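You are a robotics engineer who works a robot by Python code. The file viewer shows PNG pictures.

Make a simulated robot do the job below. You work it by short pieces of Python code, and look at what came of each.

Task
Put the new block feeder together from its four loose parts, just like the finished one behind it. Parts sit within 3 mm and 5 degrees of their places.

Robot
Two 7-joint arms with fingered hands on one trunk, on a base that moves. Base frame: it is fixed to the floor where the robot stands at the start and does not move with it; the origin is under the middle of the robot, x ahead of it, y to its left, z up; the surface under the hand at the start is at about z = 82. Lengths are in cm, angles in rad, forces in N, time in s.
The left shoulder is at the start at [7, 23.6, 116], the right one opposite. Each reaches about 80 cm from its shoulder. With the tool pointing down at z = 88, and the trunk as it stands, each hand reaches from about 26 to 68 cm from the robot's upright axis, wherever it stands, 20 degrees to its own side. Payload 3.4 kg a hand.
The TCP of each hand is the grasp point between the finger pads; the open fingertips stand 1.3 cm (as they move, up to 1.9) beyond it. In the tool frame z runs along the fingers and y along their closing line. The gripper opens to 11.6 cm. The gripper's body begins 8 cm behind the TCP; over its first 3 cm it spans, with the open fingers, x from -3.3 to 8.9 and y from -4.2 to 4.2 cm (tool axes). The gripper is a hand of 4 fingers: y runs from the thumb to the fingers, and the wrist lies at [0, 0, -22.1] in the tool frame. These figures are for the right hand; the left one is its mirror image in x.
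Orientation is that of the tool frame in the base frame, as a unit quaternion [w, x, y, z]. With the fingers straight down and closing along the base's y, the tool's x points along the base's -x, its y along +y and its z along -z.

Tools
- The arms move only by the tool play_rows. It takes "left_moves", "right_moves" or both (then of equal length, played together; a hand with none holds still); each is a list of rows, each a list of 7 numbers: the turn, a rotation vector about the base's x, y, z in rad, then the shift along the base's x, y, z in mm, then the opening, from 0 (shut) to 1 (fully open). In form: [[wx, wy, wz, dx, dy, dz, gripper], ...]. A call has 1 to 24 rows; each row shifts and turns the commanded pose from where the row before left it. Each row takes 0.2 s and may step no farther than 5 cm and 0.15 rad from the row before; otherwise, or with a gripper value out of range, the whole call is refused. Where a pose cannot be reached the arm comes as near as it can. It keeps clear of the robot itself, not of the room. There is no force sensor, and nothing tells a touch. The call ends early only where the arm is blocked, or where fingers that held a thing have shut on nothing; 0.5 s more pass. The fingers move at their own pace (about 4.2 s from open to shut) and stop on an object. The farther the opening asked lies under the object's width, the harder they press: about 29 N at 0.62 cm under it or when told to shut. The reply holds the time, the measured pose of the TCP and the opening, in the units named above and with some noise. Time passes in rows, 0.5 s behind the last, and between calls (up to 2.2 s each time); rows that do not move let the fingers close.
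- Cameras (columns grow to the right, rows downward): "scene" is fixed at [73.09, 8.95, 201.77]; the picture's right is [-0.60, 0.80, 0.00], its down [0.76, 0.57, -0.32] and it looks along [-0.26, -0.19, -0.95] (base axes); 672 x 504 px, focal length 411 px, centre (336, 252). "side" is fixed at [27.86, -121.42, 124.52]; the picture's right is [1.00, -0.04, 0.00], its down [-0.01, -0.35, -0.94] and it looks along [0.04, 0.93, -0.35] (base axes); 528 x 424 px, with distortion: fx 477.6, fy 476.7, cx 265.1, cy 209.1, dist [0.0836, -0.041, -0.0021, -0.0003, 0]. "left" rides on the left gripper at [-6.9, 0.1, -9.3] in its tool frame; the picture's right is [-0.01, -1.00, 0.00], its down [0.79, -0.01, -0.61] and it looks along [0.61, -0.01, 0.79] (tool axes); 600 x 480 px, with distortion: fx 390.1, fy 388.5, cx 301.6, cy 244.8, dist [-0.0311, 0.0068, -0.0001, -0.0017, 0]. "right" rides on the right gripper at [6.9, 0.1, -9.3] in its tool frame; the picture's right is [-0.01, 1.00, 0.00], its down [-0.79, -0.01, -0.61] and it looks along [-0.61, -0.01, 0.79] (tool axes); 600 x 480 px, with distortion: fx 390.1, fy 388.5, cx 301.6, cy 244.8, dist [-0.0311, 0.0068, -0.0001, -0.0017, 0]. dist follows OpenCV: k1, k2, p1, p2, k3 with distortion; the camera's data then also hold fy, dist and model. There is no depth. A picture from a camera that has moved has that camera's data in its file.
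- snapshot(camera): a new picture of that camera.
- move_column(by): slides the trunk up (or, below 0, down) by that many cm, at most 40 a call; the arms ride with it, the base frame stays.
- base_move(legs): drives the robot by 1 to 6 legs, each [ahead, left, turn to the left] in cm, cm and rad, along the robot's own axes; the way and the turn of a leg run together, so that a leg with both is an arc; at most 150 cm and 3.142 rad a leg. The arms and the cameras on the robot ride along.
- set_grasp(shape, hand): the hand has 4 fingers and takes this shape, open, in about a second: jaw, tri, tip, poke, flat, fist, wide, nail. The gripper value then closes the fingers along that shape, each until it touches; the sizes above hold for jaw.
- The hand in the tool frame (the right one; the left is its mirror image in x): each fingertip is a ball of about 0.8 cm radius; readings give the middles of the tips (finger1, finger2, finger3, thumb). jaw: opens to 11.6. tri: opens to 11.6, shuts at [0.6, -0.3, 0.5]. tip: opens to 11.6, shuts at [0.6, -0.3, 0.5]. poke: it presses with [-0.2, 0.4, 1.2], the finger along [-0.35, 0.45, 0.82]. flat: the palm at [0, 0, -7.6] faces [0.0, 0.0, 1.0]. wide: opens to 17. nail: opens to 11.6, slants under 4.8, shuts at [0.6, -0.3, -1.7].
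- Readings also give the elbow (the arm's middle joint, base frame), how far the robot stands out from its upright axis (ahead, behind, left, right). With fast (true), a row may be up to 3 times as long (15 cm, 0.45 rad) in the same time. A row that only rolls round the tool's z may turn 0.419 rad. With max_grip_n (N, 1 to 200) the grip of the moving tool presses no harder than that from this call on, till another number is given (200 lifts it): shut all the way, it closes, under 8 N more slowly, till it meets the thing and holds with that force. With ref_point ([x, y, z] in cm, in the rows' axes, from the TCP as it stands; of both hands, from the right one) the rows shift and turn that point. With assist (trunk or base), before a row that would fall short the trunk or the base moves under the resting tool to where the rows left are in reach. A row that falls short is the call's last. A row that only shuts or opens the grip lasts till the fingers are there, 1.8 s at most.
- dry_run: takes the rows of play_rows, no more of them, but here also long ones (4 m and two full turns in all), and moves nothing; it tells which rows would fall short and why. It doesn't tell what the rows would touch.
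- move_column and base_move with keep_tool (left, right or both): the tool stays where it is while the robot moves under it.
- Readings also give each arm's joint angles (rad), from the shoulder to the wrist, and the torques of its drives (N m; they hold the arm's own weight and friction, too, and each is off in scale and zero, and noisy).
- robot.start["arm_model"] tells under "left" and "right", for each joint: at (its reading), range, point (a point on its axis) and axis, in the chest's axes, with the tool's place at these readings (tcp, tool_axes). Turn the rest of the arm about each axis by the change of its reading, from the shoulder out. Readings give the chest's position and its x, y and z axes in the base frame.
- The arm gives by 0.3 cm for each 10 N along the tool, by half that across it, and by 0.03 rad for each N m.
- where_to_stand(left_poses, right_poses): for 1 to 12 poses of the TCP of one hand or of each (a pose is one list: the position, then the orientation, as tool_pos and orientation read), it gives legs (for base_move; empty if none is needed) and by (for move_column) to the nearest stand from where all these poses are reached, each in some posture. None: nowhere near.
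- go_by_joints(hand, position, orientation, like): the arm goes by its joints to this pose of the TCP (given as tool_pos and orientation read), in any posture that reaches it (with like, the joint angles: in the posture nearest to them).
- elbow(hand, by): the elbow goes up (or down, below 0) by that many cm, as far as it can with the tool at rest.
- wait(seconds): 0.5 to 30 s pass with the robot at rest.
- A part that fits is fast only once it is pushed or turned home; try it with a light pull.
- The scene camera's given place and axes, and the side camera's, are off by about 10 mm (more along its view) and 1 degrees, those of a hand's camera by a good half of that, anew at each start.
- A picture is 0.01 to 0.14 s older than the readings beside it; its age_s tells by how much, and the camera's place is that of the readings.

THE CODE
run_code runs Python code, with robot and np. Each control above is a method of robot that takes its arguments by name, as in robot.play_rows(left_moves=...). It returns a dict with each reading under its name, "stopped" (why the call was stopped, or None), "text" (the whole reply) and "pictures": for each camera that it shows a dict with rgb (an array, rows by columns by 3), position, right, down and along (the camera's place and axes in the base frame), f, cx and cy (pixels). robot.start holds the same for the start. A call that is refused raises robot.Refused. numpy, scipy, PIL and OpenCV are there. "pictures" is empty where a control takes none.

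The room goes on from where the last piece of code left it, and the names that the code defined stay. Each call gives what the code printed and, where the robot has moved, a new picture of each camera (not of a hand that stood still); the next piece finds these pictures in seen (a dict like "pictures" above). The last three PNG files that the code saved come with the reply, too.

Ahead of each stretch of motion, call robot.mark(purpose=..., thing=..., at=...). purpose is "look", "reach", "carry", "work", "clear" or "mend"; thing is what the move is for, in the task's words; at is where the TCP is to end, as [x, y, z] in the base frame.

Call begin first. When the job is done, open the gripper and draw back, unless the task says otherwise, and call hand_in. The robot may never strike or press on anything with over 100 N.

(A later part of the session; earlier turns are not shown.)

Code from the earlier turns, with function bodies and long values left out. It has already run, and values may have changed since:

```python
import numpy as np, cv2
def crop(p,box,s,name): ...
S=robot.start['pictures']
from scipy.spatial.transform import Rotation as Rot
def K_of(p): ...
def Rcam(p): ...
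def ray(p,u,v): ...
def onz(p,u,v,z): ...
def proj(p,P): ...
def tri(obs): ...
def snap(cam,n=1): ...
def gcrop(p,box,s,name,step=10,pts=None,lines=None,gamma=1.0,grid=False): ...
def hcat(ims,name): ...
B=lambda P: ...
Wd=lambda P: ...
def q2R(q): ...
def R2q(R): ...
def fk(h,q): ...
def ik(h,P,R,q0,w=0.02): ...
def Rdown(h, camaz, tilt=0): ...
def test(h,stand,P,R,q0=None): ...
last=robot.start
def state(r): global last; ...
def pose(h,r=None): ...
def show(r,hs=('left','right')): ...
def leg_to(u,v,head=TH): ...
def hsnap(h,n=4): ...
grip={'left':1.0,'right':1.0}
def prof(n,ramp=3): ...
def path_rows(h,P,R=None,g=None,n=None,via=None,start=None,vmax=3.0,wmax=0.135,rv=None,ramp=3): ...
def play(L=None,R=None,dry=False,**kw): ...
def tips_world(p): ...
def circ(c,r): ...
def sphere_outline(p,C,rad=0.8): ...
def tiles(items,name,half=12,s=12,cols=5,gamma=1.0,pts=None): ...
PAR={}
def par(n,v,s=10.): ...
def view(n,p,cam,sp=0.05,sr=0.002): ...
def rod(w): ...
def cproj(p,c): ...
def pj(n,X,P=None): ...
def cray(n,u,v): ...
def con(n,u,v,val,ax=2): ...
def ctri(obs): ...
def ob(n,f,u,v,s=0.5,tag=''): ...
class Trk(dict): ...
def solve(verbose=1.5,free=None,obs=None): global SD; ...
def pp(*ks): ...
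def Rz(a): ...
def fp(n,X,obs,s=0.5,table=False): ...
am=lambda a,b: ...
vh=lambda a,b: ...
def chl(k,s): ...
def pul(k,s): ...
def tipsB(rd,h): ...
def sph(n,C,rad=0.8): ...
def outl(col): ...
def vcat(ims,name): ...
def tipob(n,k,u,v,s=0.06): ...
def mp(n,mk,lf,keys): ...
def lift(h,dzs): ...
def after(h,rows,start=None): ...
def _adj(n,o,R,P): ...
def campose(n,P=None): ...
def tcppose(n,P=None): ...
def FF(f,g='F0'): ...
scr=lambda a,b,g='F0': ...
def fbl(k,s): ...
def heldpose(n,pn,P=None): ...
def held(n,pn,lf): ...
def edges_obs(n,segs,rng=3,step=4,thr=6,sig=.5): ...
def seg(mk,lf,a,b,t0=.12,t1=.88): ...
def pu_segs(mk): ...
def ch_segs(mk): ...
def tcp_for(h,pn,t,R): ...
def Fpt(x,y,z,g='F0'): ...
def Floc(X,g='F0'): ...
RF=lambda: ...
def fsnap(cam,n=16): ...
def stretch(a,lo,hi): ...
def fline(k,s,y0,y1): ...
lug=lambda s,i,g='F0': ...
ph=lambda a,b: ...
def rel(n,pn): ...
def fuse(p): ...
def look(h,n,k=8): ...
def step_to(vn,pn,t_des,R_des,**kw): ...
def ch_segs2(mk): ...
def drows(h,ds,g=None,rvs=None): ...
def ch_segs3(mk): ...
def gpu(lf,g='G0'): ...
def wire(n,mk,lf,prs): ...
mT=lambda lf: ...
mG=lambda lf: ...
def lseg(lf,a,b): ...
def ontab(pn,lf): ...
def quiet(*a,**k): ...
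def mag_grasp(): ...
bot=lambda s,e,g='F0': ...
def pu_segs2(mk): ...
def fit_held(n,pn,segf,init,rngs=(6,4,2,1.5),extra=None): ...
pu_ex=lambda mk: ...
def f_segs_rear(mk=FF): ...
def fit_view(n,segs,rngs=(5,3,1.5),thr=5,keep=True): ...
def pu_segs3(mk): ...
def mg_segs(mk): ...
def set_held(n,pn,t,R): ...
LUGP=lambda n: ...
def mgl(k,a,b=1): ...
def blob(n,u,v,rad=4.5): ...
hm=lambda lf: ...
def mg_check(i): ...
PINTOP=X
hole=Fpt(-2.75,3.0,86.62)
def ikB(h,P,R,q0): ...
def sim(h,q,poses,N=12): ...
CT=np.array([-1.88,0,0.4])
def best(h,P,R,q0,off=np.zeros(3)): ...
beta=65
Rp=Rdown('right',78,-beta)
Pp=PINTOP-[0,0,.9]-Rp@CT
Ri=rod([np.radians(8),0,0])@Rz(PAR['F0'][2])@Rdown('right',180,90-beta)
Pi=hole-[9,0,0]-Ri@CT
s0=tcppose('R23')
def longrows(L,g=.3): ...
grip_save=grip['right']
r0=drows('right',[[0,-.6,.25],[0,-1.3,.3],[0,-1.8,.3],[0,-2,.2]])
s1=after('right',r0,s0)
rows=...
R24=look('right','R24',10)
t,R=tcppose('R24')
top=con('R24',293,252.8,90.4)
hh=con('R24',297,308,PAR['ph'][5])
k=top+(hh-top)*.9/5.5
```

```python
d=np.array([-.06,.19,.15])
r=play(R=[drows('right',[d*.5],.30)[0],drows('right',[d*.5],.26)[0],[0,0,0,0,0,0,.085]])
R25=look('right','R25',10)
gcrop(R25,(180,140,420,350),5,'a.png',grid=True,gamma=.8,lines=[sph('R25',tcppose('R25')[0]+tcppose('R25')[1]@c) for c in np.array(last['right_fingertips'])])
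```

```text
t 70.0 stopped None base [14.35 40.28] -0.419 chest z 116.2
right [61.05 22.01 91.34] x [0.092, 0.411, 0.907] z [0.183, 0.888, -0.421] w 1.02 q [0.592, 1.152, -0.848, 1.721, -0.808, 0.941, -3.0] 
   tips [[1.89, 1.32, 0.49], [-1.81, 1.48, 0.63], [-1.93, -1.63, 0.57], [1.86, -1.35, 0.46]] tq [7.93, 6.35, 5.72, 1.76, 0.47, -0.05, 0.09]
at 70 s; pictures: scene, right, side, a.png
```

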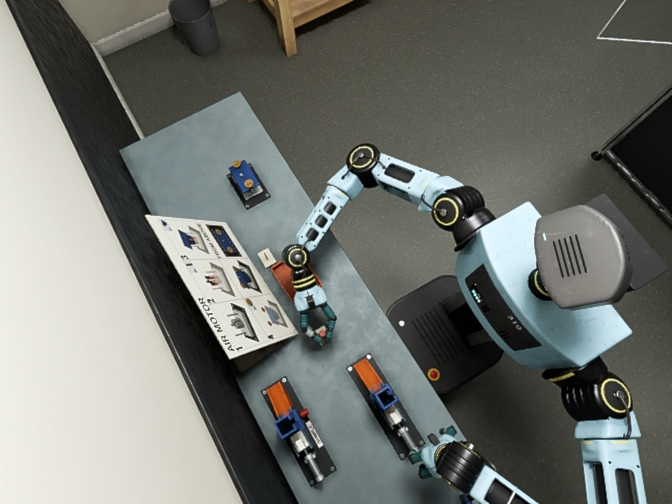

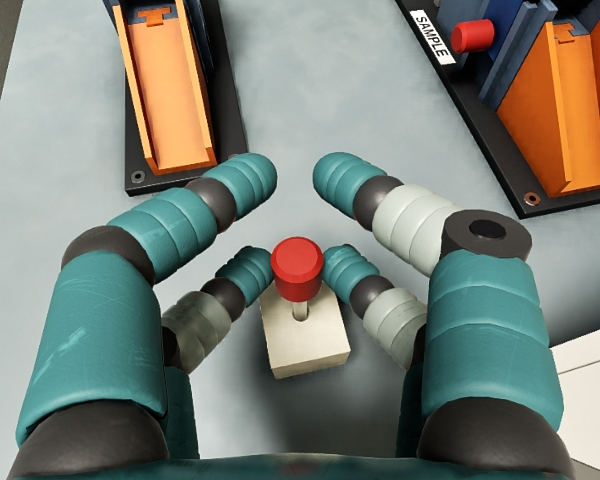

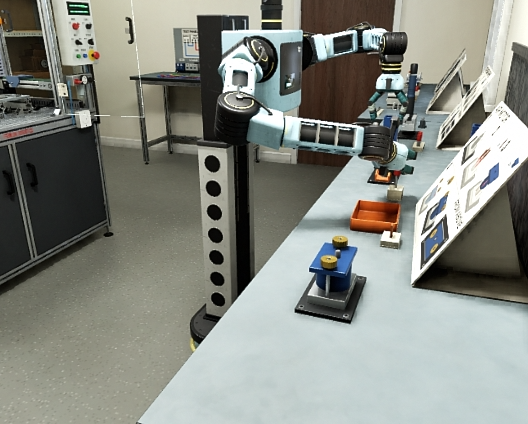

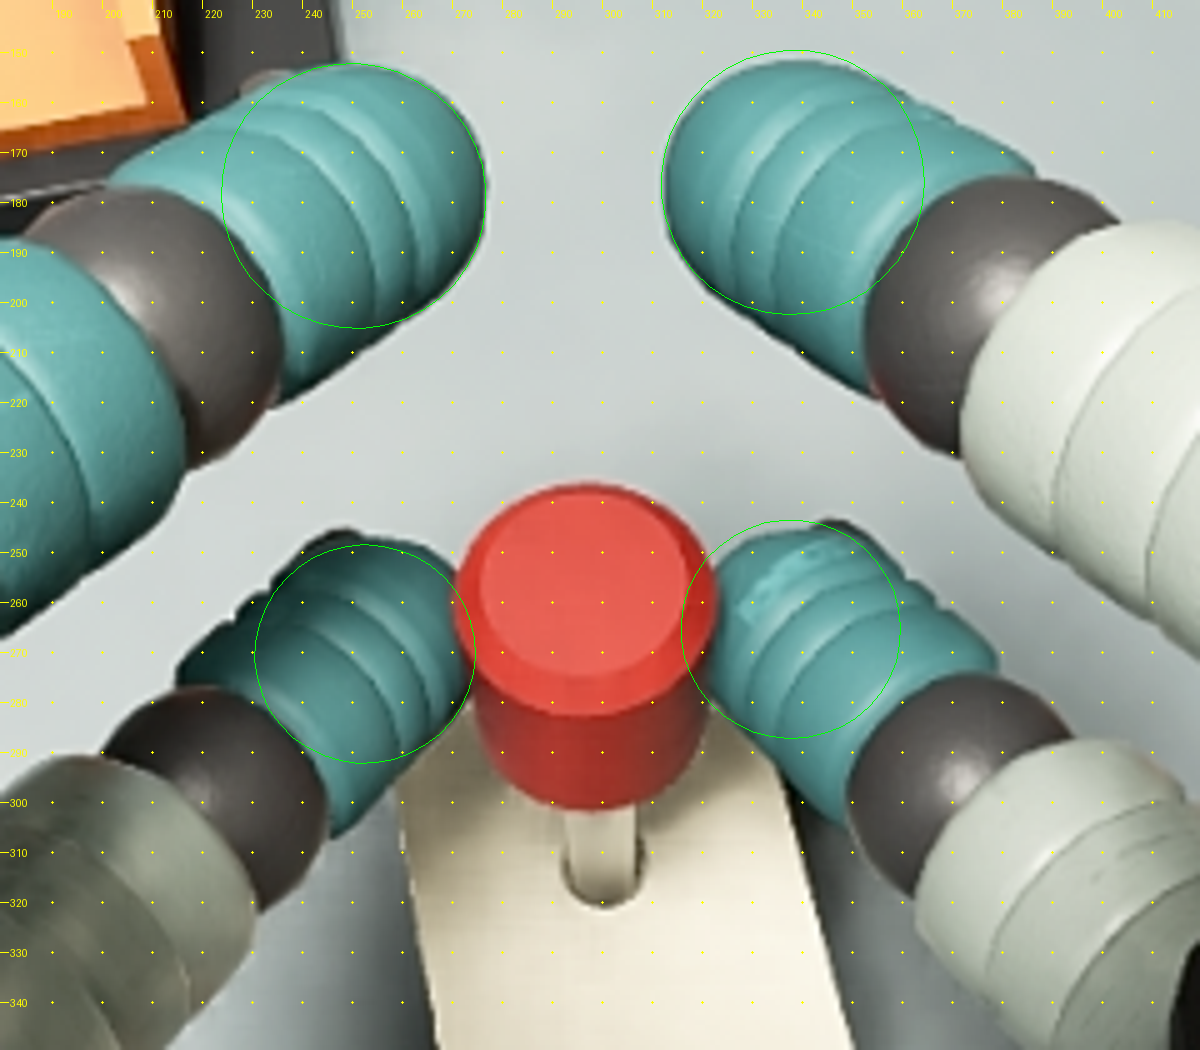

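```python
r=play(R=[[0,0,0,0,0,0,0.0]])
R26=look('right','R26',10)
gcrop(R26,(180,140,420,350),5,'a.png',grid=True,gamma=.8,lines=[sph('R26',tcppose('R26')[0]+tcppose('R26')[1]@c) for c in np.array(last['right_fingertips'])])
```

```text
t 71.1 stopped None base [14.35 40.28] -0.419 chest z 116.2
right [61.05 22.01 91.32] x [0.092, 0.411, 0.907] z [0.183, 0.888, -0.421] w 0.42 q [0.592, 1.152, -0.848, 1.721, -0.808, 0.941, -3.0] 
   tips [[1.95, 0.62, 0.44], [-1.91, 1.51, 0.51], [-1.88, -1.47, 0.48], [1.92, -0.68, 0.41]] tq [7.78, 6.12, 5.96, 1.75, 0.52, -0.12, 0.1]
at 71 s; pictures: scene, right, side, a.png
```

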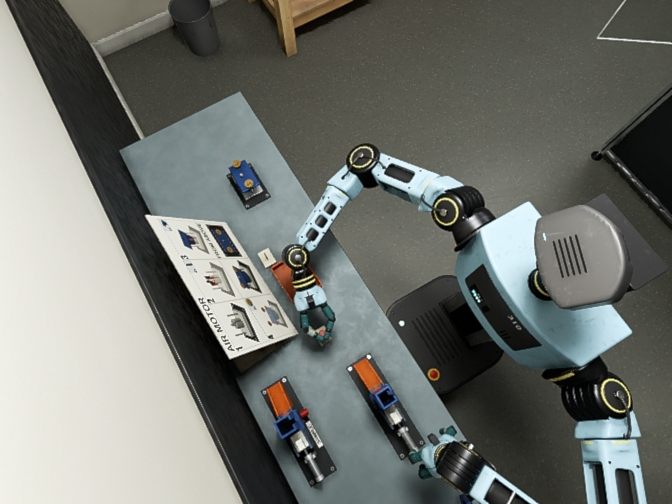

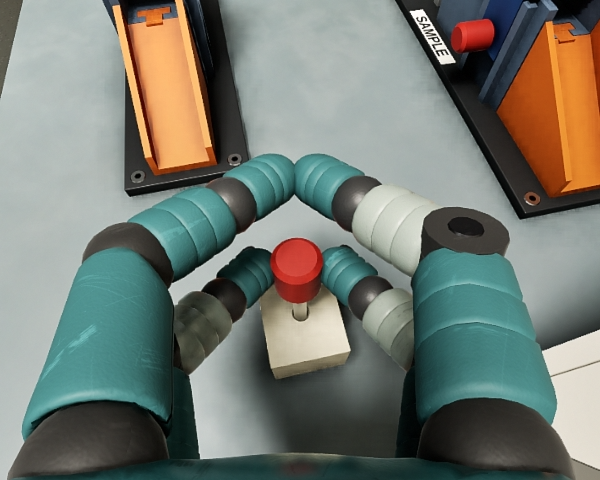

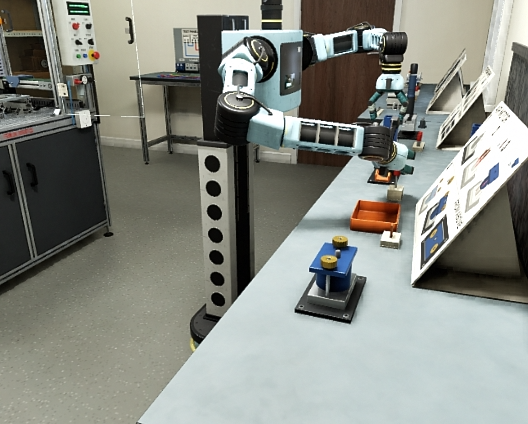

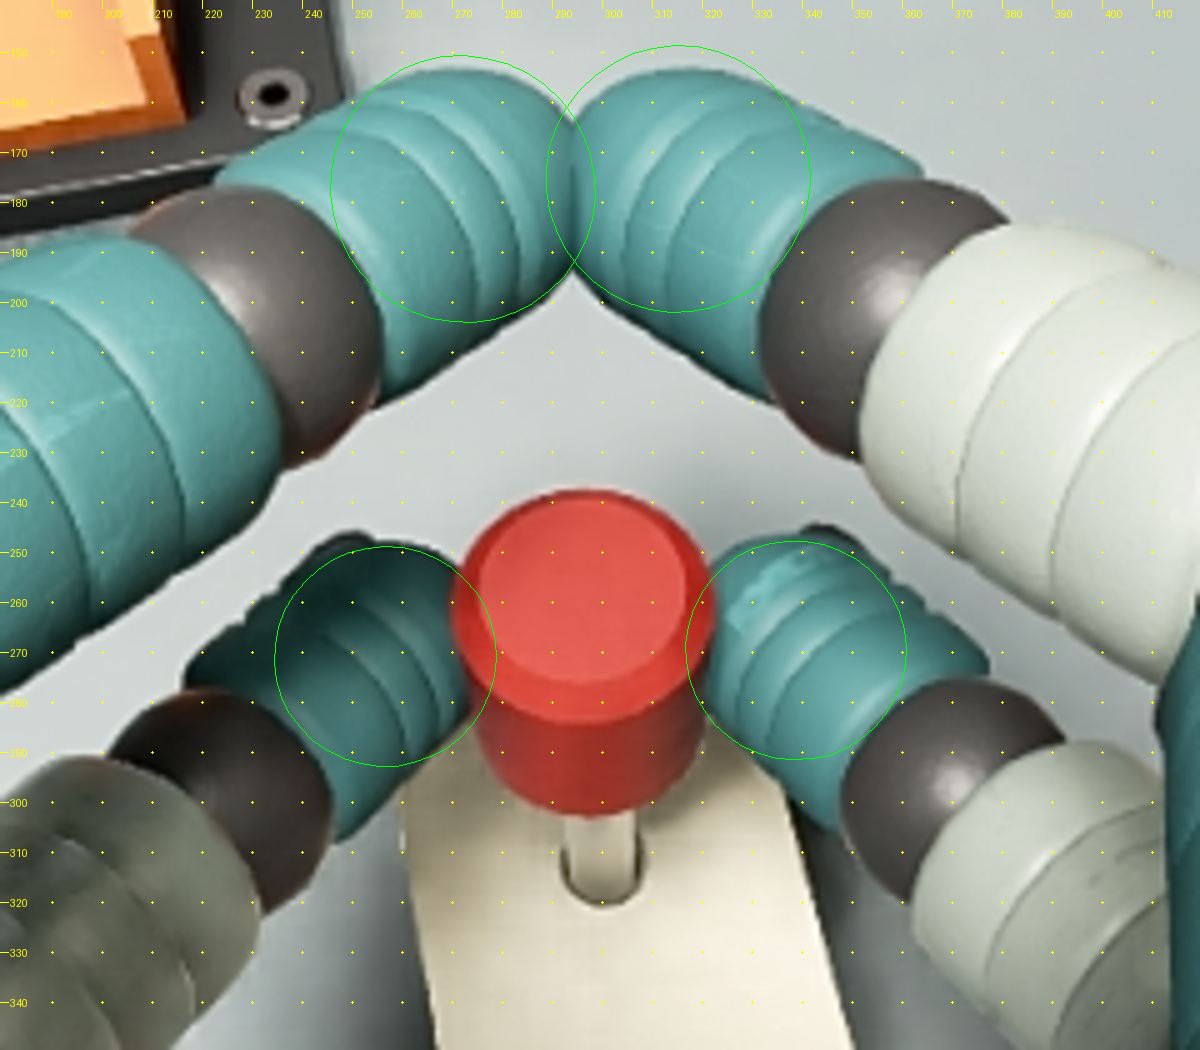

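```python
robot.mark(purpose='carry',thing='pin',at=Wd(Pi).tolist())
r=play(R=lift('right',[.3,.6,.8,.8,.8,.8,.6]))
R27=look('right','R27',10);L27=look('left','L27',10);sd27=snap('side',8);view('sd27',sd27,'side');sc27=snap('scene',4)
hcat([gcrop(R27,(255,225,340,340),8,None,grid=True),gcrop(sd27,(378,135,418,205),13,None,step=5,grid=True)],'a.png')
```

```text
t 73.0 stopped None base [14.35 40.28] -0.419 chest z 116.2
right [61.02 22.02 96.03] x [0.094, 0.413, 0.906] z [0.183, 0.887, -0.423] w 0.43 q [0.649, 1.204, -0.812, 1.798, -0.808, 0.962, -2.883] 
   tips [[1.9, 0.75, 0.34], [-1.91, 1.51, 0.51], [-1.88, -1.47, 0.48], [1.92, -0.68, 0.41]] tq [8.45, 6.22, 6.41, 1.58, 0.65, -0.11, 0.11]
at 73 s; pictures: scene, right, side, a.png
```

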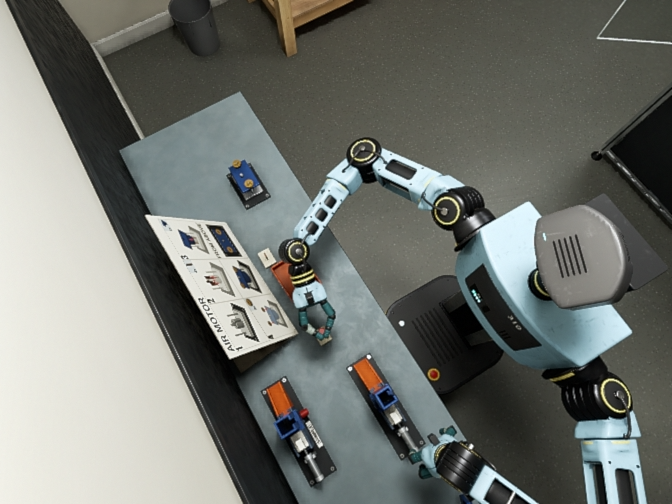

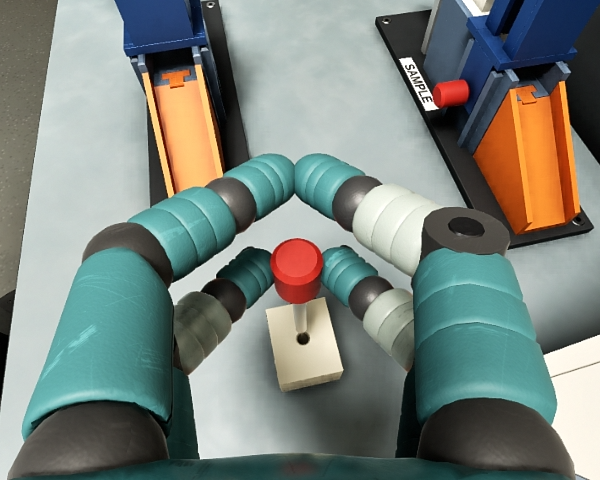

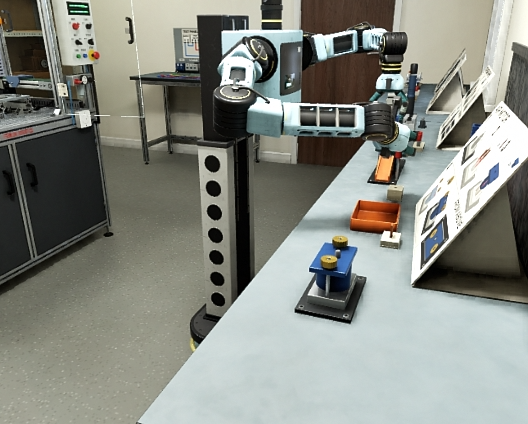

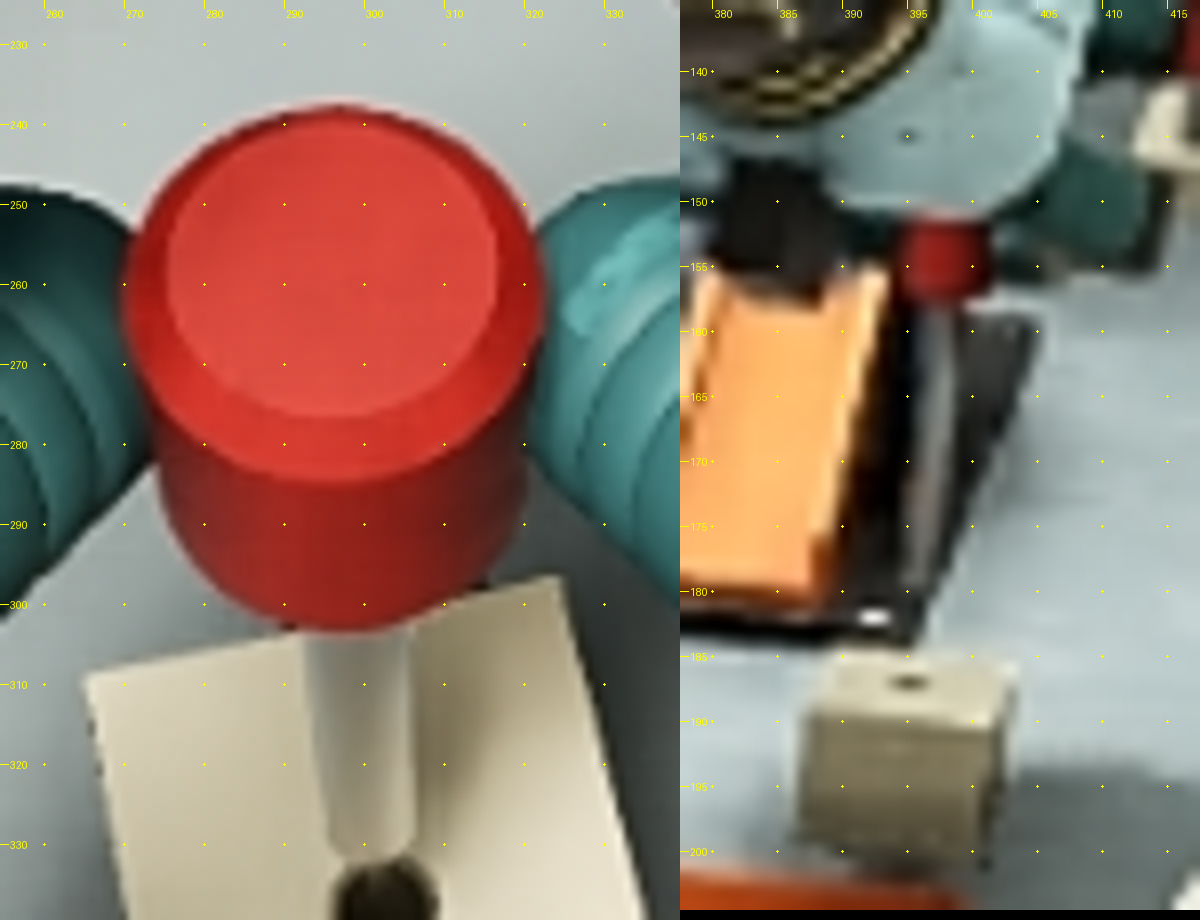

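```python
t,R=tcppose('R27')
top=con('R27',295.9,257.3,95.1);tip=con('R27',301,327.3,87.15);print(top,tip)
PT=R.T@(top-t);PD=R.T@(tip-top);PD/=np.linalg.norm(PD);print(PT,PD,np.degrees(np.arccos(PD[2])));PLEN=8.15
ax=Rz(PAR['F0'][2])[:,0]
def align(R,a,b):
    w=np.cross(a,b);s=np.linalg.norm(w);return rod(w/s*np.arctan2(s,a@b))@R
Ri2=align(Ri,Ri@PD,ax);Pi2=hole-1.1*ax-Ri2@(PT+PLEN*PD);print(Pi2)
rows=path_rows('right',Pi2,Ri2,n=24,start=(t,R),via=[[52,23,98],[44,31,94],Pi2+[-.3,-4,2]])
for i in range(1,25):
    p,Rr_=after('right',rows[:i],(t,R));print(i,'tcp',p,'tip',p+Rr_@(PT+PLEN*PD),'cam',p+Rr_@[8.5,0,-9.5],'wrist',p+Rr_@[0,0,-22],'kn',p+Rr_@[-1.9,4.5,-3.7])
play(R=rows,dry=True)
print('chest front',onz(S['left'],300,345,106),onz(S['left'],300,345,108))
```

```text
[60.86 21.67 95.1 ] [60.88 21.45 87.15]
[-0.97 -0.03  0.11] [-0.92  0.01  0.4 ] 66.55237765967784
[43.16 43.63 86.34]
1 tcp [60.48 22.04 96.13] tip [60.56 21.33 87.06] cam [ 59.4   17.32 107.92] wrist [ 56.66   2.61 105.73] kn [64.13 17.12 96.1 ]
2 tcp [59.51 22.21 96.29] tip [59.94 21.18 87.27] cam [ 58.2   17.89 108.21] wrist [ 56.09   3.02 106.49] kn [63.34 17.44 96.58]
3 tcp [58.07 22.58 96.44] tip [59.05 21.08 87.53] cam [ 56.36  18.85 108.51] wrist [ 55.18   3.81 107.55] kn [62.14 18.06 97.2 ]
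4 tcp [56.67 23.07 96.49] tip [58.2  21.14 87.74] cam [ 54.52  19.91 108.65] wrist [ 54.24   4.8  108.5 ] kn [60.94 18.85 97.71]
5 tcp [55.3  23.67 96.43] tip [57.41 21.37 87.9 ] cam [ 52.69  21.07 108.63] wrist [ 53.26   5.98 109.35] kn [59.73 19.79 98.11]
6 tcp [54.   24.38 96.28] tip [56.69 21.73 88.01] cam [ 50.88  22.3  108.47] wrist [ 52.25   7.33 110.08] kn [58.54 20.85 98.4 ]
7 tcp [52.76 25.17 96.05] tip [56.03 22.24 88.09] cam [ 49.11  23.59 108.16] wrist [ 51.23   8.84 110.7 ] kn [57.37 22.04 98.6 ]
8 tcp [51.58 26.04 95.74] tip [55.44 22.87 88.14] cam [ 47.39  24.91 107.72] wrist [ 50.18  10.47 111.22] kn [56.22 23.33 98.69]
9 tcp [50.48 26.98 95.36] tip [54.91 23.63 88.17] cam [ 45.72  26.26 107.17] wrist [ 49.12  12.22 111.63] kn [55.1  24.71 98.7 ]
10 tcp [49.46 27.97 94.93] tip [54.45 24.5  88.17] cam [ 44.11  27.62 106.5 ] wrist [ 48.05  14.07 111.93] kn [54.01 26.16 98.62]
11 tcp [48.51 29.01 94.44] tip [54.04 25.47 88.15] cam [ 42.58  28.98 105.72] wrist [ 46.97  16.01 112.12] kn [52.95 27.68 98.45]
12 tcp [47.64 30.09 93.9 ] tip [53.68 26.55 88.12] cam [ 41.12  30.34 104.85] wrist [ 45.88  18.01 112.21] kn [51.92 29.25 98.2 ]
13 tcp [46.84 31.21 93.32] tip [53.38 27.71 88.06] cam [ 39.74  31.67 103.9 ] wrist [ 44.77  20.07 112.18] kn [50.92 30.86 97.88]
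14 tcp [46.11 32.36 92.71] tip [53.11 28.97 88.  ] cam [ 38.44  32.99 102.87] wrist [ 43.67  22.17 112.05] kn [49.96 32.5  97.48]
15 tcp [45.47 33.54 92.06] tip [52.88 30.32 87.92] cam [ 37.24  34.27 101.77] wrist [ 42.56  24.3  111.82] kn [49.04 34.17 97.  ]
16 tcp [44.89 34.74 91.39] tip [52.69 31.74 87.81] cam [ 36.13  35.52 100.61] wrist [ 41.45  26.45 111.47] kn [48.16 35.85 96.46]
17 tcp [44.4  35.97 90.69] tip [52.53 33.23 87.7 ] cam [35.12 36.73 99.4 ] wrist [ 40.35  28.6  111.02] kn [47.32 37.54 95.85]
18 tcp [43.98 37.21 89.98] tip [52.4  34.79 87.56] cam [34.22 37.9  98.15] wrist [ 39.26  30.74 110.47] kn [46.52 39.22 95.17]
19 tcp [43.64 38.46 89.25] tip [52.3  36.42 87.4 ] cam [33.43 39.03 96.86] wrist [ 38.19  32.86 109.81] kn [45.78 40.91 94.44]
20 tcp [43.38 39.73 88.51] tip [52.23 38.1  87.22] cam [32.76 40.11 95.55] wrist [ 37.16  34.96 109.06] kn [45.1  42.58 93.65]
21 tcp [43.21 41.02 87.77] tip [52.19 39.84 87.03] cam [32.22 41.16 94.23] wrist [ 36.17  37.02 108.22] kn [44.49 44.24 92.82]
22 tcp [43.13 42.31 87.04] tip [52.19 41.63 86.82] cam [31.82 42.16 92.92] wrist [ 35.23  39.04 107.31] kn [43.96 45.88 91.95]
23 tcp [43.14 43.19 86.57] tip [52.22 42.85 86.68] cam [31.64 42.82 92.06] wrist [ 34.66  40.36 106.67] kn [43.66 46.96 91.37]
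24 tcp [43.16 43.63 86.34] tip [52.25 43.47 86.62] cam [31.58 43.14 91.64] wrist [ 34.38  41.01 106.34] kn [43.52 47.5  91.07]
every row is in reach
right fingertips at the last pose, as now bent (base frame): [[55.2, 25.8, 85.3], [58.7, 25.0, 86.9], [57.5, 22.3, 86.4], [54.7, 24.5, 85.2]]
chest front [ 20.29   1.15 106.  ] [ 22.84   1.16 108.  ]
at 73 s; pictures: scene, side
```

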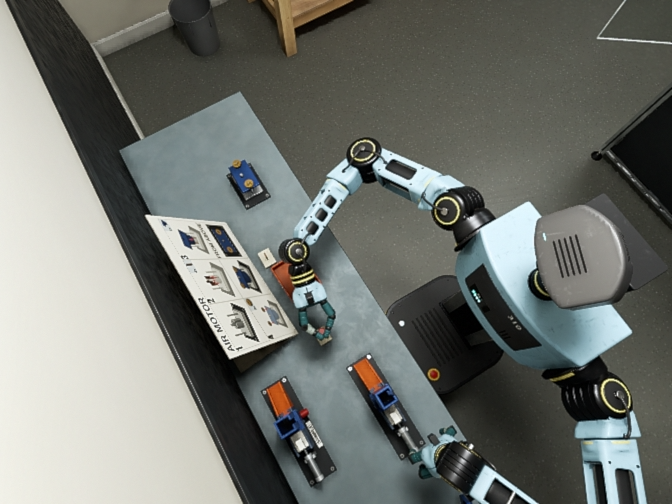

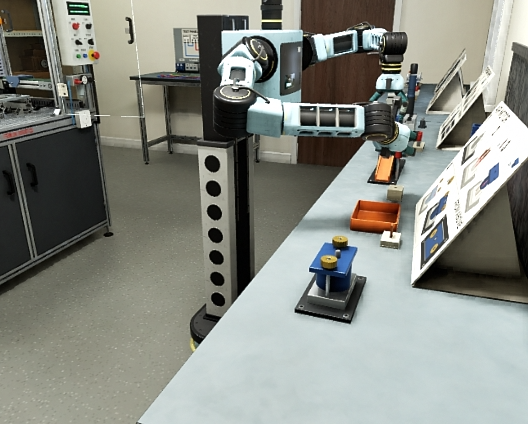

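```python
rows=path_rows('right',Pi2,Ri2,n=24,start=(t,R),via=[[52,23,98],[43,31,94],Pi2+[-.9,-4,2]])
r=play(R=rows);print(B(last['right_elbow']))
R28=look('right','R28',12);L28=look('left','L28',12);sd28=snap('side',8);view('sd28',sd28,'side')
```

```text
t 76.5 stopped None base [14.35 40.28] -0.419 chest z 116.2
right [45.57 32.93 92.63] x [-0.804, 0.568, 0.177] z [0.118, 0.443, -0.889] w 0.43 q [0.855, 0.993, -1.04, 2.51, -1.885, 1.333, -2.716] 
   tips [[1.9, 0.75, 0.34], [-1.91, 1.51, 0.51], [-1.88, -1.47, 0.48], [1.92, -0.68, 0.41]] tq [6.39, 2.7, 4.73, 1.41, 0.05, -0.48, 0.07]
[ 33.25  -5.2  105.88]
at 76 s; pictures: scene, right, side
```

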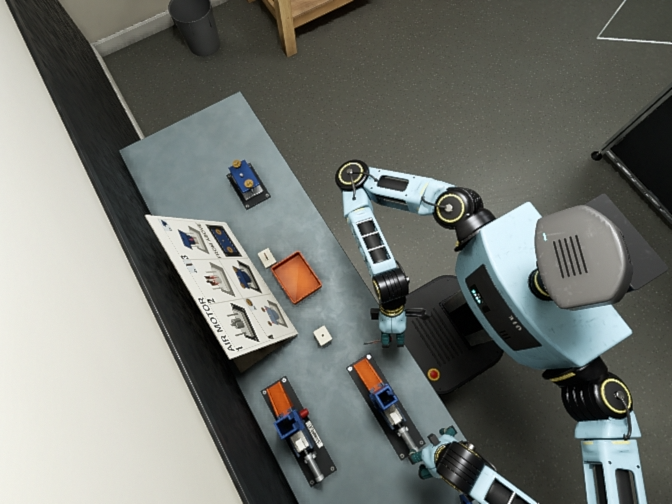

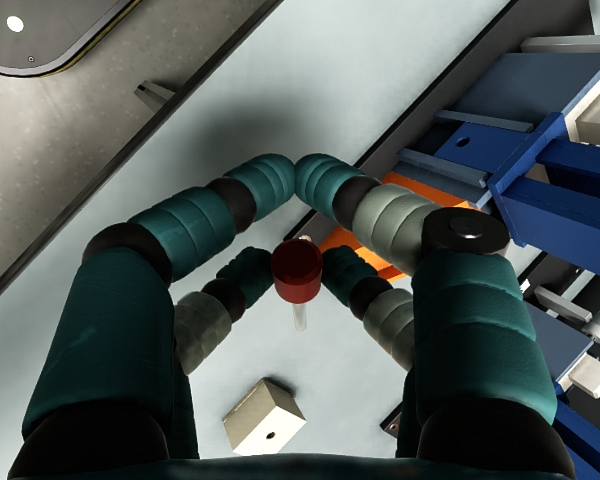

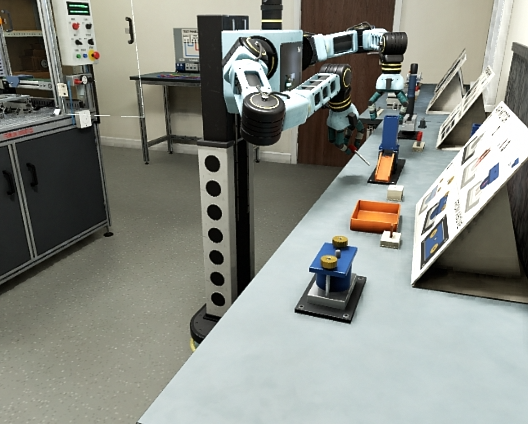

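```python
print(r['text'])
t,R=tcppose('R28')
for via in([[t[0]-.3,t[1]+6,t[2]-3]],[[44,37,90]]):
    rows=path_rows('right',Pi2,Ri2,n=11,start=(t,R),via=via)
    q=np.array(last['right_joint angles'])
    for i in range(1,12):
        p,Rr_=after('right',rows[:i],(t,R));q,e=ikB('right',p,Rr_,q);print(i,'tcp',p,'tip',p+Rr_@(PT+PLEN*PD),q,round(e,2))
    play(R=rows,dry=True)
```

```text
time_s: 76.5
left_tool_pos: [71.12, 34.95, 96.75]
left_orientation: [0.002, -0.561, 0.828, -0.002]
left_grip_width: 6.87
left_shape: tip
left_fingertips: [[-1.93, 4.2, 0.47], [1.93, 4.2, 0.38], [1.85, -4.13, 0.34], [-1.93, -4.23, 0.48]]
left_joint angles: [1.827, 1.054, -1.74, 2.211, -1.447, 1.538, 1.182]
left_joint torques: [8.97, -0.05, 5.18, 0.25, 0.07, -0.06, 0.09]
left_elbow: [67.84, 65.49, 119.77]
right_tool_pos: [54.56, 13.56, 92.63]
right_orientation: [0.029, 0.482, 0.844, 0.234]
right_grip_width: 0.43
right_shape: jaw
right_fingertips: [[1.9, 0.75, 0.34], [-1.91, 1.51, 0.51], [-1.88, -1.47, 0.48], [1.92, -0.68, 0.41]]
right_joint angles: [0.855, 0.993, -1.04, 2.51, -1.885, 1.333, -2.716]
right_joint torques: [6.39, 2.7, 4.73, 1.41, 0.05, -0.48, 0.07]
right_elbow: [28.91, -17.23, 105.88]
right hand out of reach, approached as far as the arm can: row 15 (row 15: joint 4 at its end (1 is at the shoulder); short by 0.8 cm and 0.052 rad)
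right joints allow a turn about the tool's z of: [6.109, -0.349]
trunk travel left (down, up): [-66.8, 27.2]
robot x, y, heading: [28.34, 32.02, -0.419]
stands out: [44.9, 26.3, 52.4, 52.2]
chest position: [28.65, 32.39, 116.2]
chest axes: [[0.9138, -0.4062, -0.0021], [0.4062, 0.9138, 0.0], [0.0019, -0.0008, 1.0]]
1 tcp [45.54 33.35 92.47] tip [52.9  30.14 88.21] [ 0.86  0.97 -1.06  2.51 -1.91  1.35 -2.72] 0.0
2 tcp [45.48 34.19 92.04] tip [53.09 31.1  88.14] [ 0.88  0.91 -1.1   2.5  -1.97  1.39 -2.71] 0.0
3 tcp [45.35 35.43 91.38] tip [53.3  32.57 88.02] [ 0.91  0.82 -1.17  2.49 -2.06  1.46 -2.71] 0.0
4 tcp [45.18 36.67 90.71] tip [53.43 34.07 87.9 ] [ 0.94  0.73 -1.24  2.47 -2.14  1.52 -2.71] 0.0
5 tcp [44.96 37.88 90.02] tip [53.47 35.6  87.75] [ 0.96  0.65 -1.31  2.45 -2.22  1.57 -2.72] 0.0
6 tcp [44.7  39.08 89.31] tip [53.42 37.15 87.58] [ 0.99  0.57 -1.38  2.43 -2.29  1.62 -2.72] 0.0
7 tcp [44.39 40.25 88.59] tip [53.27 38.72 87.39] [ 1.01  0.49 -1.45  2.4  -2.36  1.66 -2.73] 0.0
8 tcp [44.03 41.41 87.85] tip [53.03 40.3  87.17] [ 1.03  0.41 -1.51  2.37 -2.42  1.7  -2.74] 0.0
9 tcp [43.62 42.53 87.1 ] tip [52.69 41.89 86.91] [ 1.05  0.33 -1.58  2.33 -2.47  1.74 -2.75] 0.0
10 tcp [43.32 43.27 86.59] tip [52.4  42.94 86.72] [ 1.06  0.27 -1.62  2.3  -2.5   1.76 -2.76] 0.0
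11 tcp [43.16 43.63 86.34] tip [52.25 43.47 86.62] [ 1.06  0.25 -1.65  2.29 -2.52  1.77 -2.77] 0.0
every row is in reach
right fingertips at the last pose, as now bent (base frame): [[55.1, 25.8, 85.1], [58.6, 24.9, 86.7], [57.4, 22.2, 86.2], [54.6, 24.5, 84.9]]
1 tcp [45.42 33.3  92.43] tip [52.78 30.1  88.17] [ 0.86  0.97 -1.06  2.51 -1.91  1.35 -2.72] 0.0
2 tcp [45.16 34.06 91.94] tip [52.77 30.98 88.04] [ 0.88  0.92 -1.1   2.51 -1.98  1.39 -2.71] 0.0
3 tcp [44.8  35.22 91.22] tip [52.75 32.35 87.86] [ 0.9   0.84 -1.17  2.51 -2.07  1.45 -2.7 ] 0.0
4 tcp [44.48 36.39 90.5 ] tip [52.73 33.8  87.69] [ 0.93  0.75 -1.24  2.5  -2.16  1.52 -2.7 ] 0.0
5 tcp [44.2  37.57 89.79] tip [52.7  35.29 87.53] [ 0.95  0.66 -1.31  2.48 -2.24  1.57 -2.7 ] 0.0
6 tcp [43.94 38.77 89.09] tip [52.66 36.84 87.36] [ 0.97  0.58 -1.39  2.46 -2.31  1.63 -2.71] 0.0
7 tcp [43.71 39.98 88.39] tip [52.59 38.44 87.2 ] [ 1.    0.49 -1.45  2.42 -2.37  1.67 -2.72] 0.0
8 tcp [43.51 41.19 87.7 ] tip [52.51 40.08 87.02] [ 1.02  0.41 -1.52  2.38 -2.43  1.71 -2.73] 0.0
9 tcp [43.33 42.41 87.02] tip [52.39 41.76 86.83] [ 1.04  0.33 -1.58  2.34 -2.48  1.75 -2.75] 0.0
10 tcp [43.22 43.22 86.57] tip [52.3  42.9  86.69] [ 1.05  0.27 -1.62  2.3  -2.51  1.77 -2.76] 0.0
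11 tcp [43.16 43.63 86.34] tip [52.25 43.47 86.62] [ 1.05  0.25 -1.64  2.29 -2.52  1.78 -2.77] 0.0
every row is in reach
right fingertips at the last pose, as now bent (base frame): [[55.1, 25.8, 85.2], [58.6, 24.9, 86.7], [57.4, 22.2, 86.2], [54.6, 24.5, 85.0]]
at 76 s; pictures: scene, side
```

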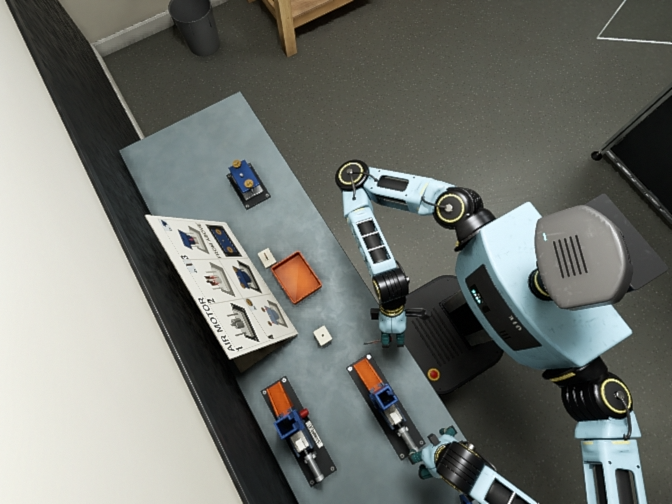

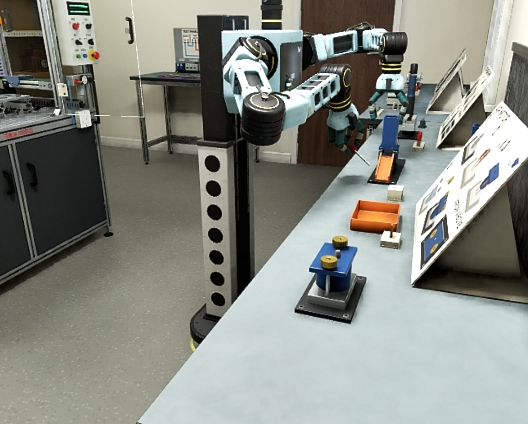

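```python
robot.mark(purpose='carry',thing='pin',at=Wd(Pi2).tolist())
r=play(R=rows);print([l for l in r['text'].split('\n') if 'reach' in l or 'allow' in l])
R29=look('right','R29',12);L29=look('left','L29',12);sd29=snap('side',8);view('sd29',sd29,'side')
gcrop(R29,(205,225,395,440),5.5,'a.png',grid=True,gamma=.7,pts=[pj('R29',hole)[0]]+LUGP('R29'))
gcrop(L29,(130,270,340,420),6,'b.png',grid=True,gamma=.7,pts=[pj('L29',hole-k*ax)[0] for k in range(8)])
```

```text
t 79.9 stopped None base [14.35 40.28] -0.419 chest z 116.2
right [43.22 43.63 86.1 ] x [-0.915, 0.083, -0.395] z [0.403, 0.123, -0.907] w 0.43 q [1.293, 0.211, -1.794, 2.288, -2.386, 1.635, -2.587] 
   tips [[1.9, 0.75, 0.34], [-1.91, 1.51, 0.51], [-1.88, -1.47, 0.48], [1.92, -0.68, 0.41]] tq [8.0, -0.52, 5.06, 1.99, -0.4, -0.02, 0.11]
["right joints allow a turn about the tool's z of: [6.109, -0.873]"]
at 80 s; pictures: scene, right, side, a.png, b.png
```

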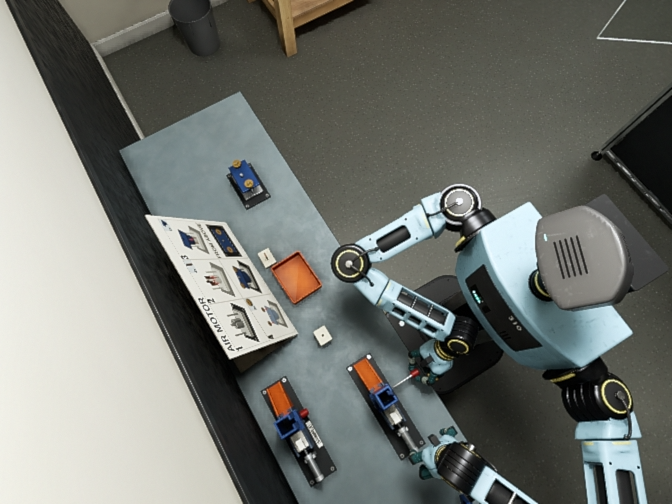

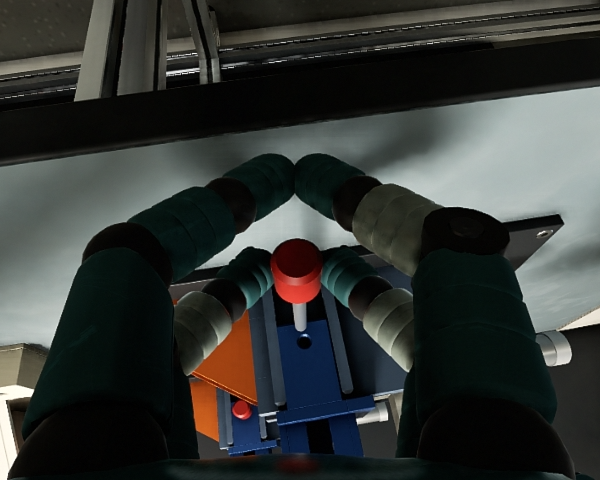

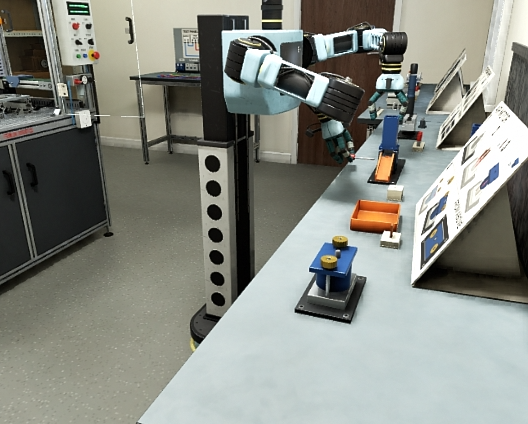

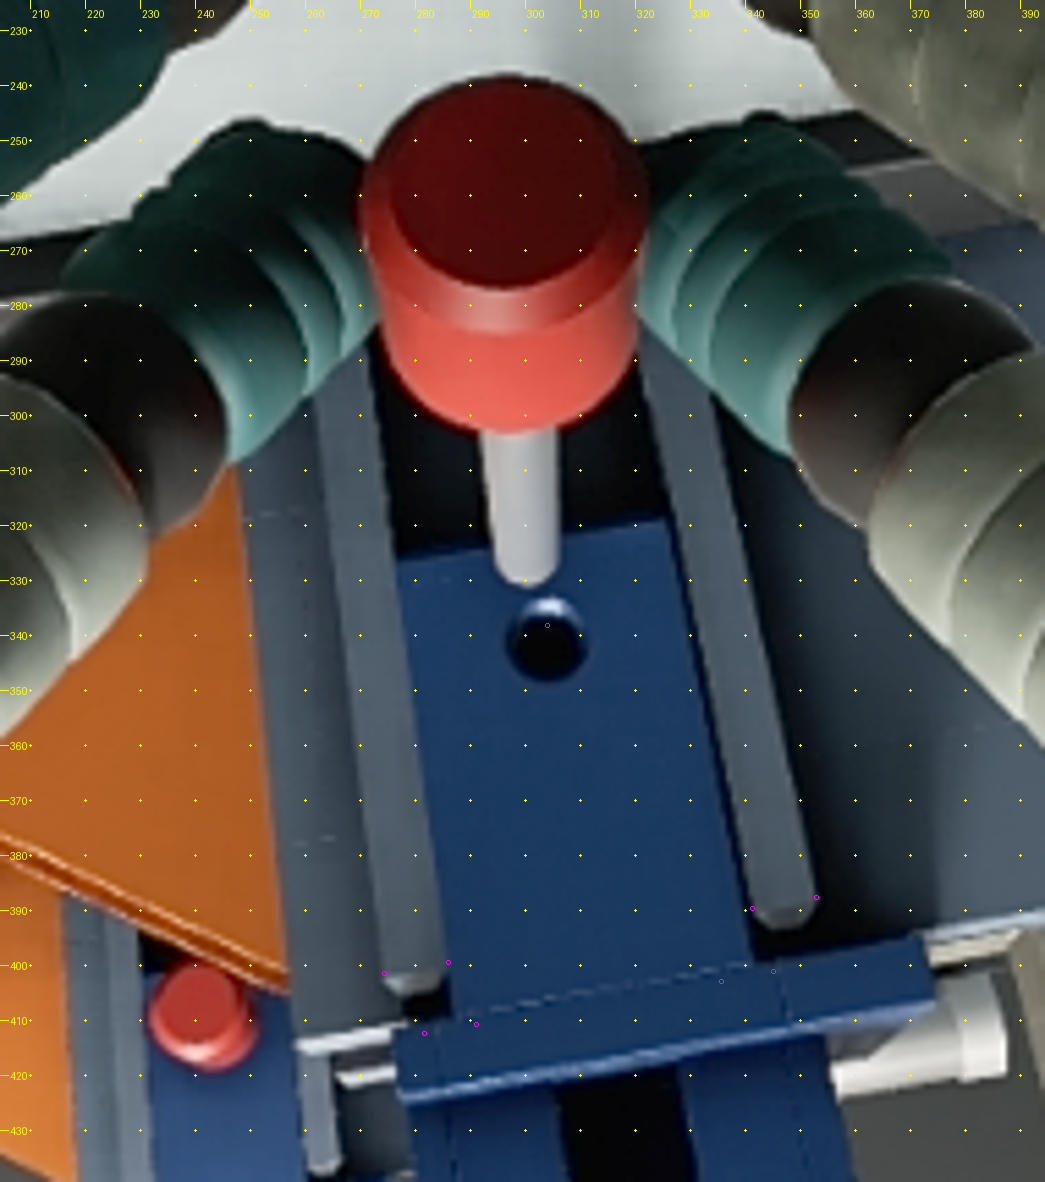

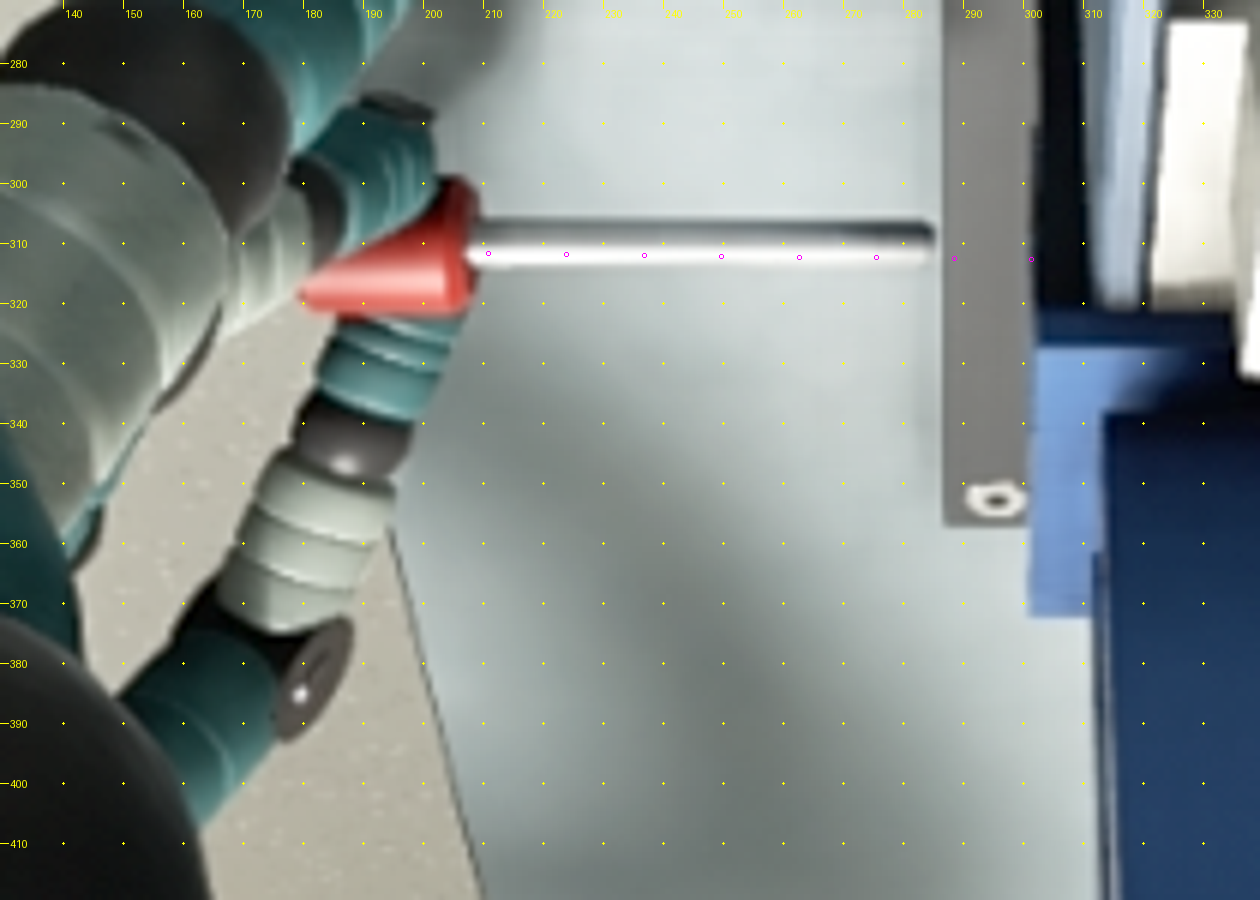

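```python
par('mgF',[0,3.01,85.6],[.04,.04,.3])
mF=lambda lf:FF(lambda P:np.array(lf(P))@Rz(np.pi/2).T+P['mgF'])
for k,a,b,x,y in[('l0',-1,1,277,326.3),('l0',1,1,325.7,318.2),('h',1,1,303.7,340.8),('f1',-1,1,277.3,425),('f1',1,1,374.8,407.2),('f0',1,1,372,394),('f0',-1,1,275.7,411.5),('l1',1,1,341.7,399.3),('l1',-1,1,286.8,409.3)]:ob('R29',mF(mgl(k,a,b)),x,y,.4,'mF'+k)
for k,a,b,x,y in[('f1',-1,1,301,372.2),('f1',1,1,302,327),('tb',1,1,313.5,338.2)]:ob('L29',mF(mgl(k,a,b)),x,y,.4,'mF'+k)
ob('R29',FF(fbl('wo0',-1)),258.3,413.8,.5)
for n,L in(('R29',[(-1,1,3)]),('L29',[(-1,1,5),(1,1,5),(-1,0,2.5)])):
    for a,b,rad in L:
        q=pj(n,scr(a,b)(PAR))[0];c=blob(n,*q,rad);print(n,q,np.round(c,1))
        if n=='L29':ob(n,scr(a,b),*c,.3,'screw')
c=blob('R28',462.5,142,8);print(c,pj('R28',mF(mgl('h',1,1))(PAR)))
solve(1.3);pp('mg','mgF','mgG','v_R29','v_L29','c_right')
H=mF(mgl('h',1,1))(PAR);print('hole',Floc(H).round(3).tolist(),'by ray',Floc(con('R29',303.7,340.8,H[0],0)).round(3).tolist())
tp,e=ctri([('R29',300.3,325.6),('L29',283.3,309.8)]);print('tip ring',Floc(tp).round(3).tolist(),e)
kn,e=ctri([('R29',297.2,281.3),('L29',204.8,310.3)]);print('knob ring',Floc(kn).round(3).tolist(),e)
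d=Floc(tp)-Floc(kn);print('yaw,pitch deg',np.degrees(d[1]/d[0]),np.degrees(d[2]/d[0]))
hcat([gcrop(R29,(265,228,330,355),8,None,step=5,grid=True,gamma=.6),gcrop(L29,(175,290,305,330),7,None,step=5,grid=True)],'a.png')
```

```text
R29 [543.51 233.24] [544.2 234.1]
L29 [300.67  90.96] [301.2  89.7]
L29 [401.56  93.4 ] [401.6  92.5]
L29 [295.63 353.2 ] [295.8 353. ]
(np.float64(462.8572542901716), np.float64(142.2386895475819)) [[459.2  140.66]]
rms 0.8201075207553992 n 533
  res 230 R10 wi0 [206.  244.8] [1.62 0.04]
  res 236 R10 lug [447.5 187. ] [-1.38 -0.25]
  res 497 R20 mf0 [240.8 304.3] [1.52 0.67]
  res 498 R20 mf0 [355.3 300.7] [-1.22  0.54]
mg [1.999, 1.997, 13.811, 0.599, 4.377, 4.984, 2.746, 2.974, -1.408, 1.395, -0.026, 1.049] +- [0.005, 0.005, 0.026, 0.007, 0.015, 0.015, 0.006, 0.014, 0.013, 0.013, 0.02, 0.021]
mgF [-0.031, 2.969, 85.684] +- [0.022, 0.021, 0.039]
mgG [0.006, 3.027, 85.684] +- [0.014, 0.014, 0.042]
v_R29 [-0.012, 0.002, -0.023, -0.001, 0.0, -0.0] +- [0.049, 0.037, 0.035, 0.002, 0.002, 0.002]
v_L29 [-0.004, -0.051, 0.019, 0.0, 0.001, 0.0] +- [0.032, 0.03, 0.039, 0.001, 0.002, 0.001]
c_right [0.129, 0.123, -1.118, 0.0, 0.006, 0.008] +- [0.024, 0.025, 0.037, 0.001, 0.001, 0.001]
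hole [-2.777, 2.943, 86.733] by ray [-2.777, 2.942, 86.735]
tip ring [-4.176, 2.865, 86.29] [[0.0, -0.1], [0.0, 0.0]]
knob ring [-10.273, 2.885, 86.452] [[-0.0, 0.1], [-0.0, -0.0]]
yaw,pitch deg -0.18710659109611327 -1.5293743031797138
at 80 s; pictures: a.png
```

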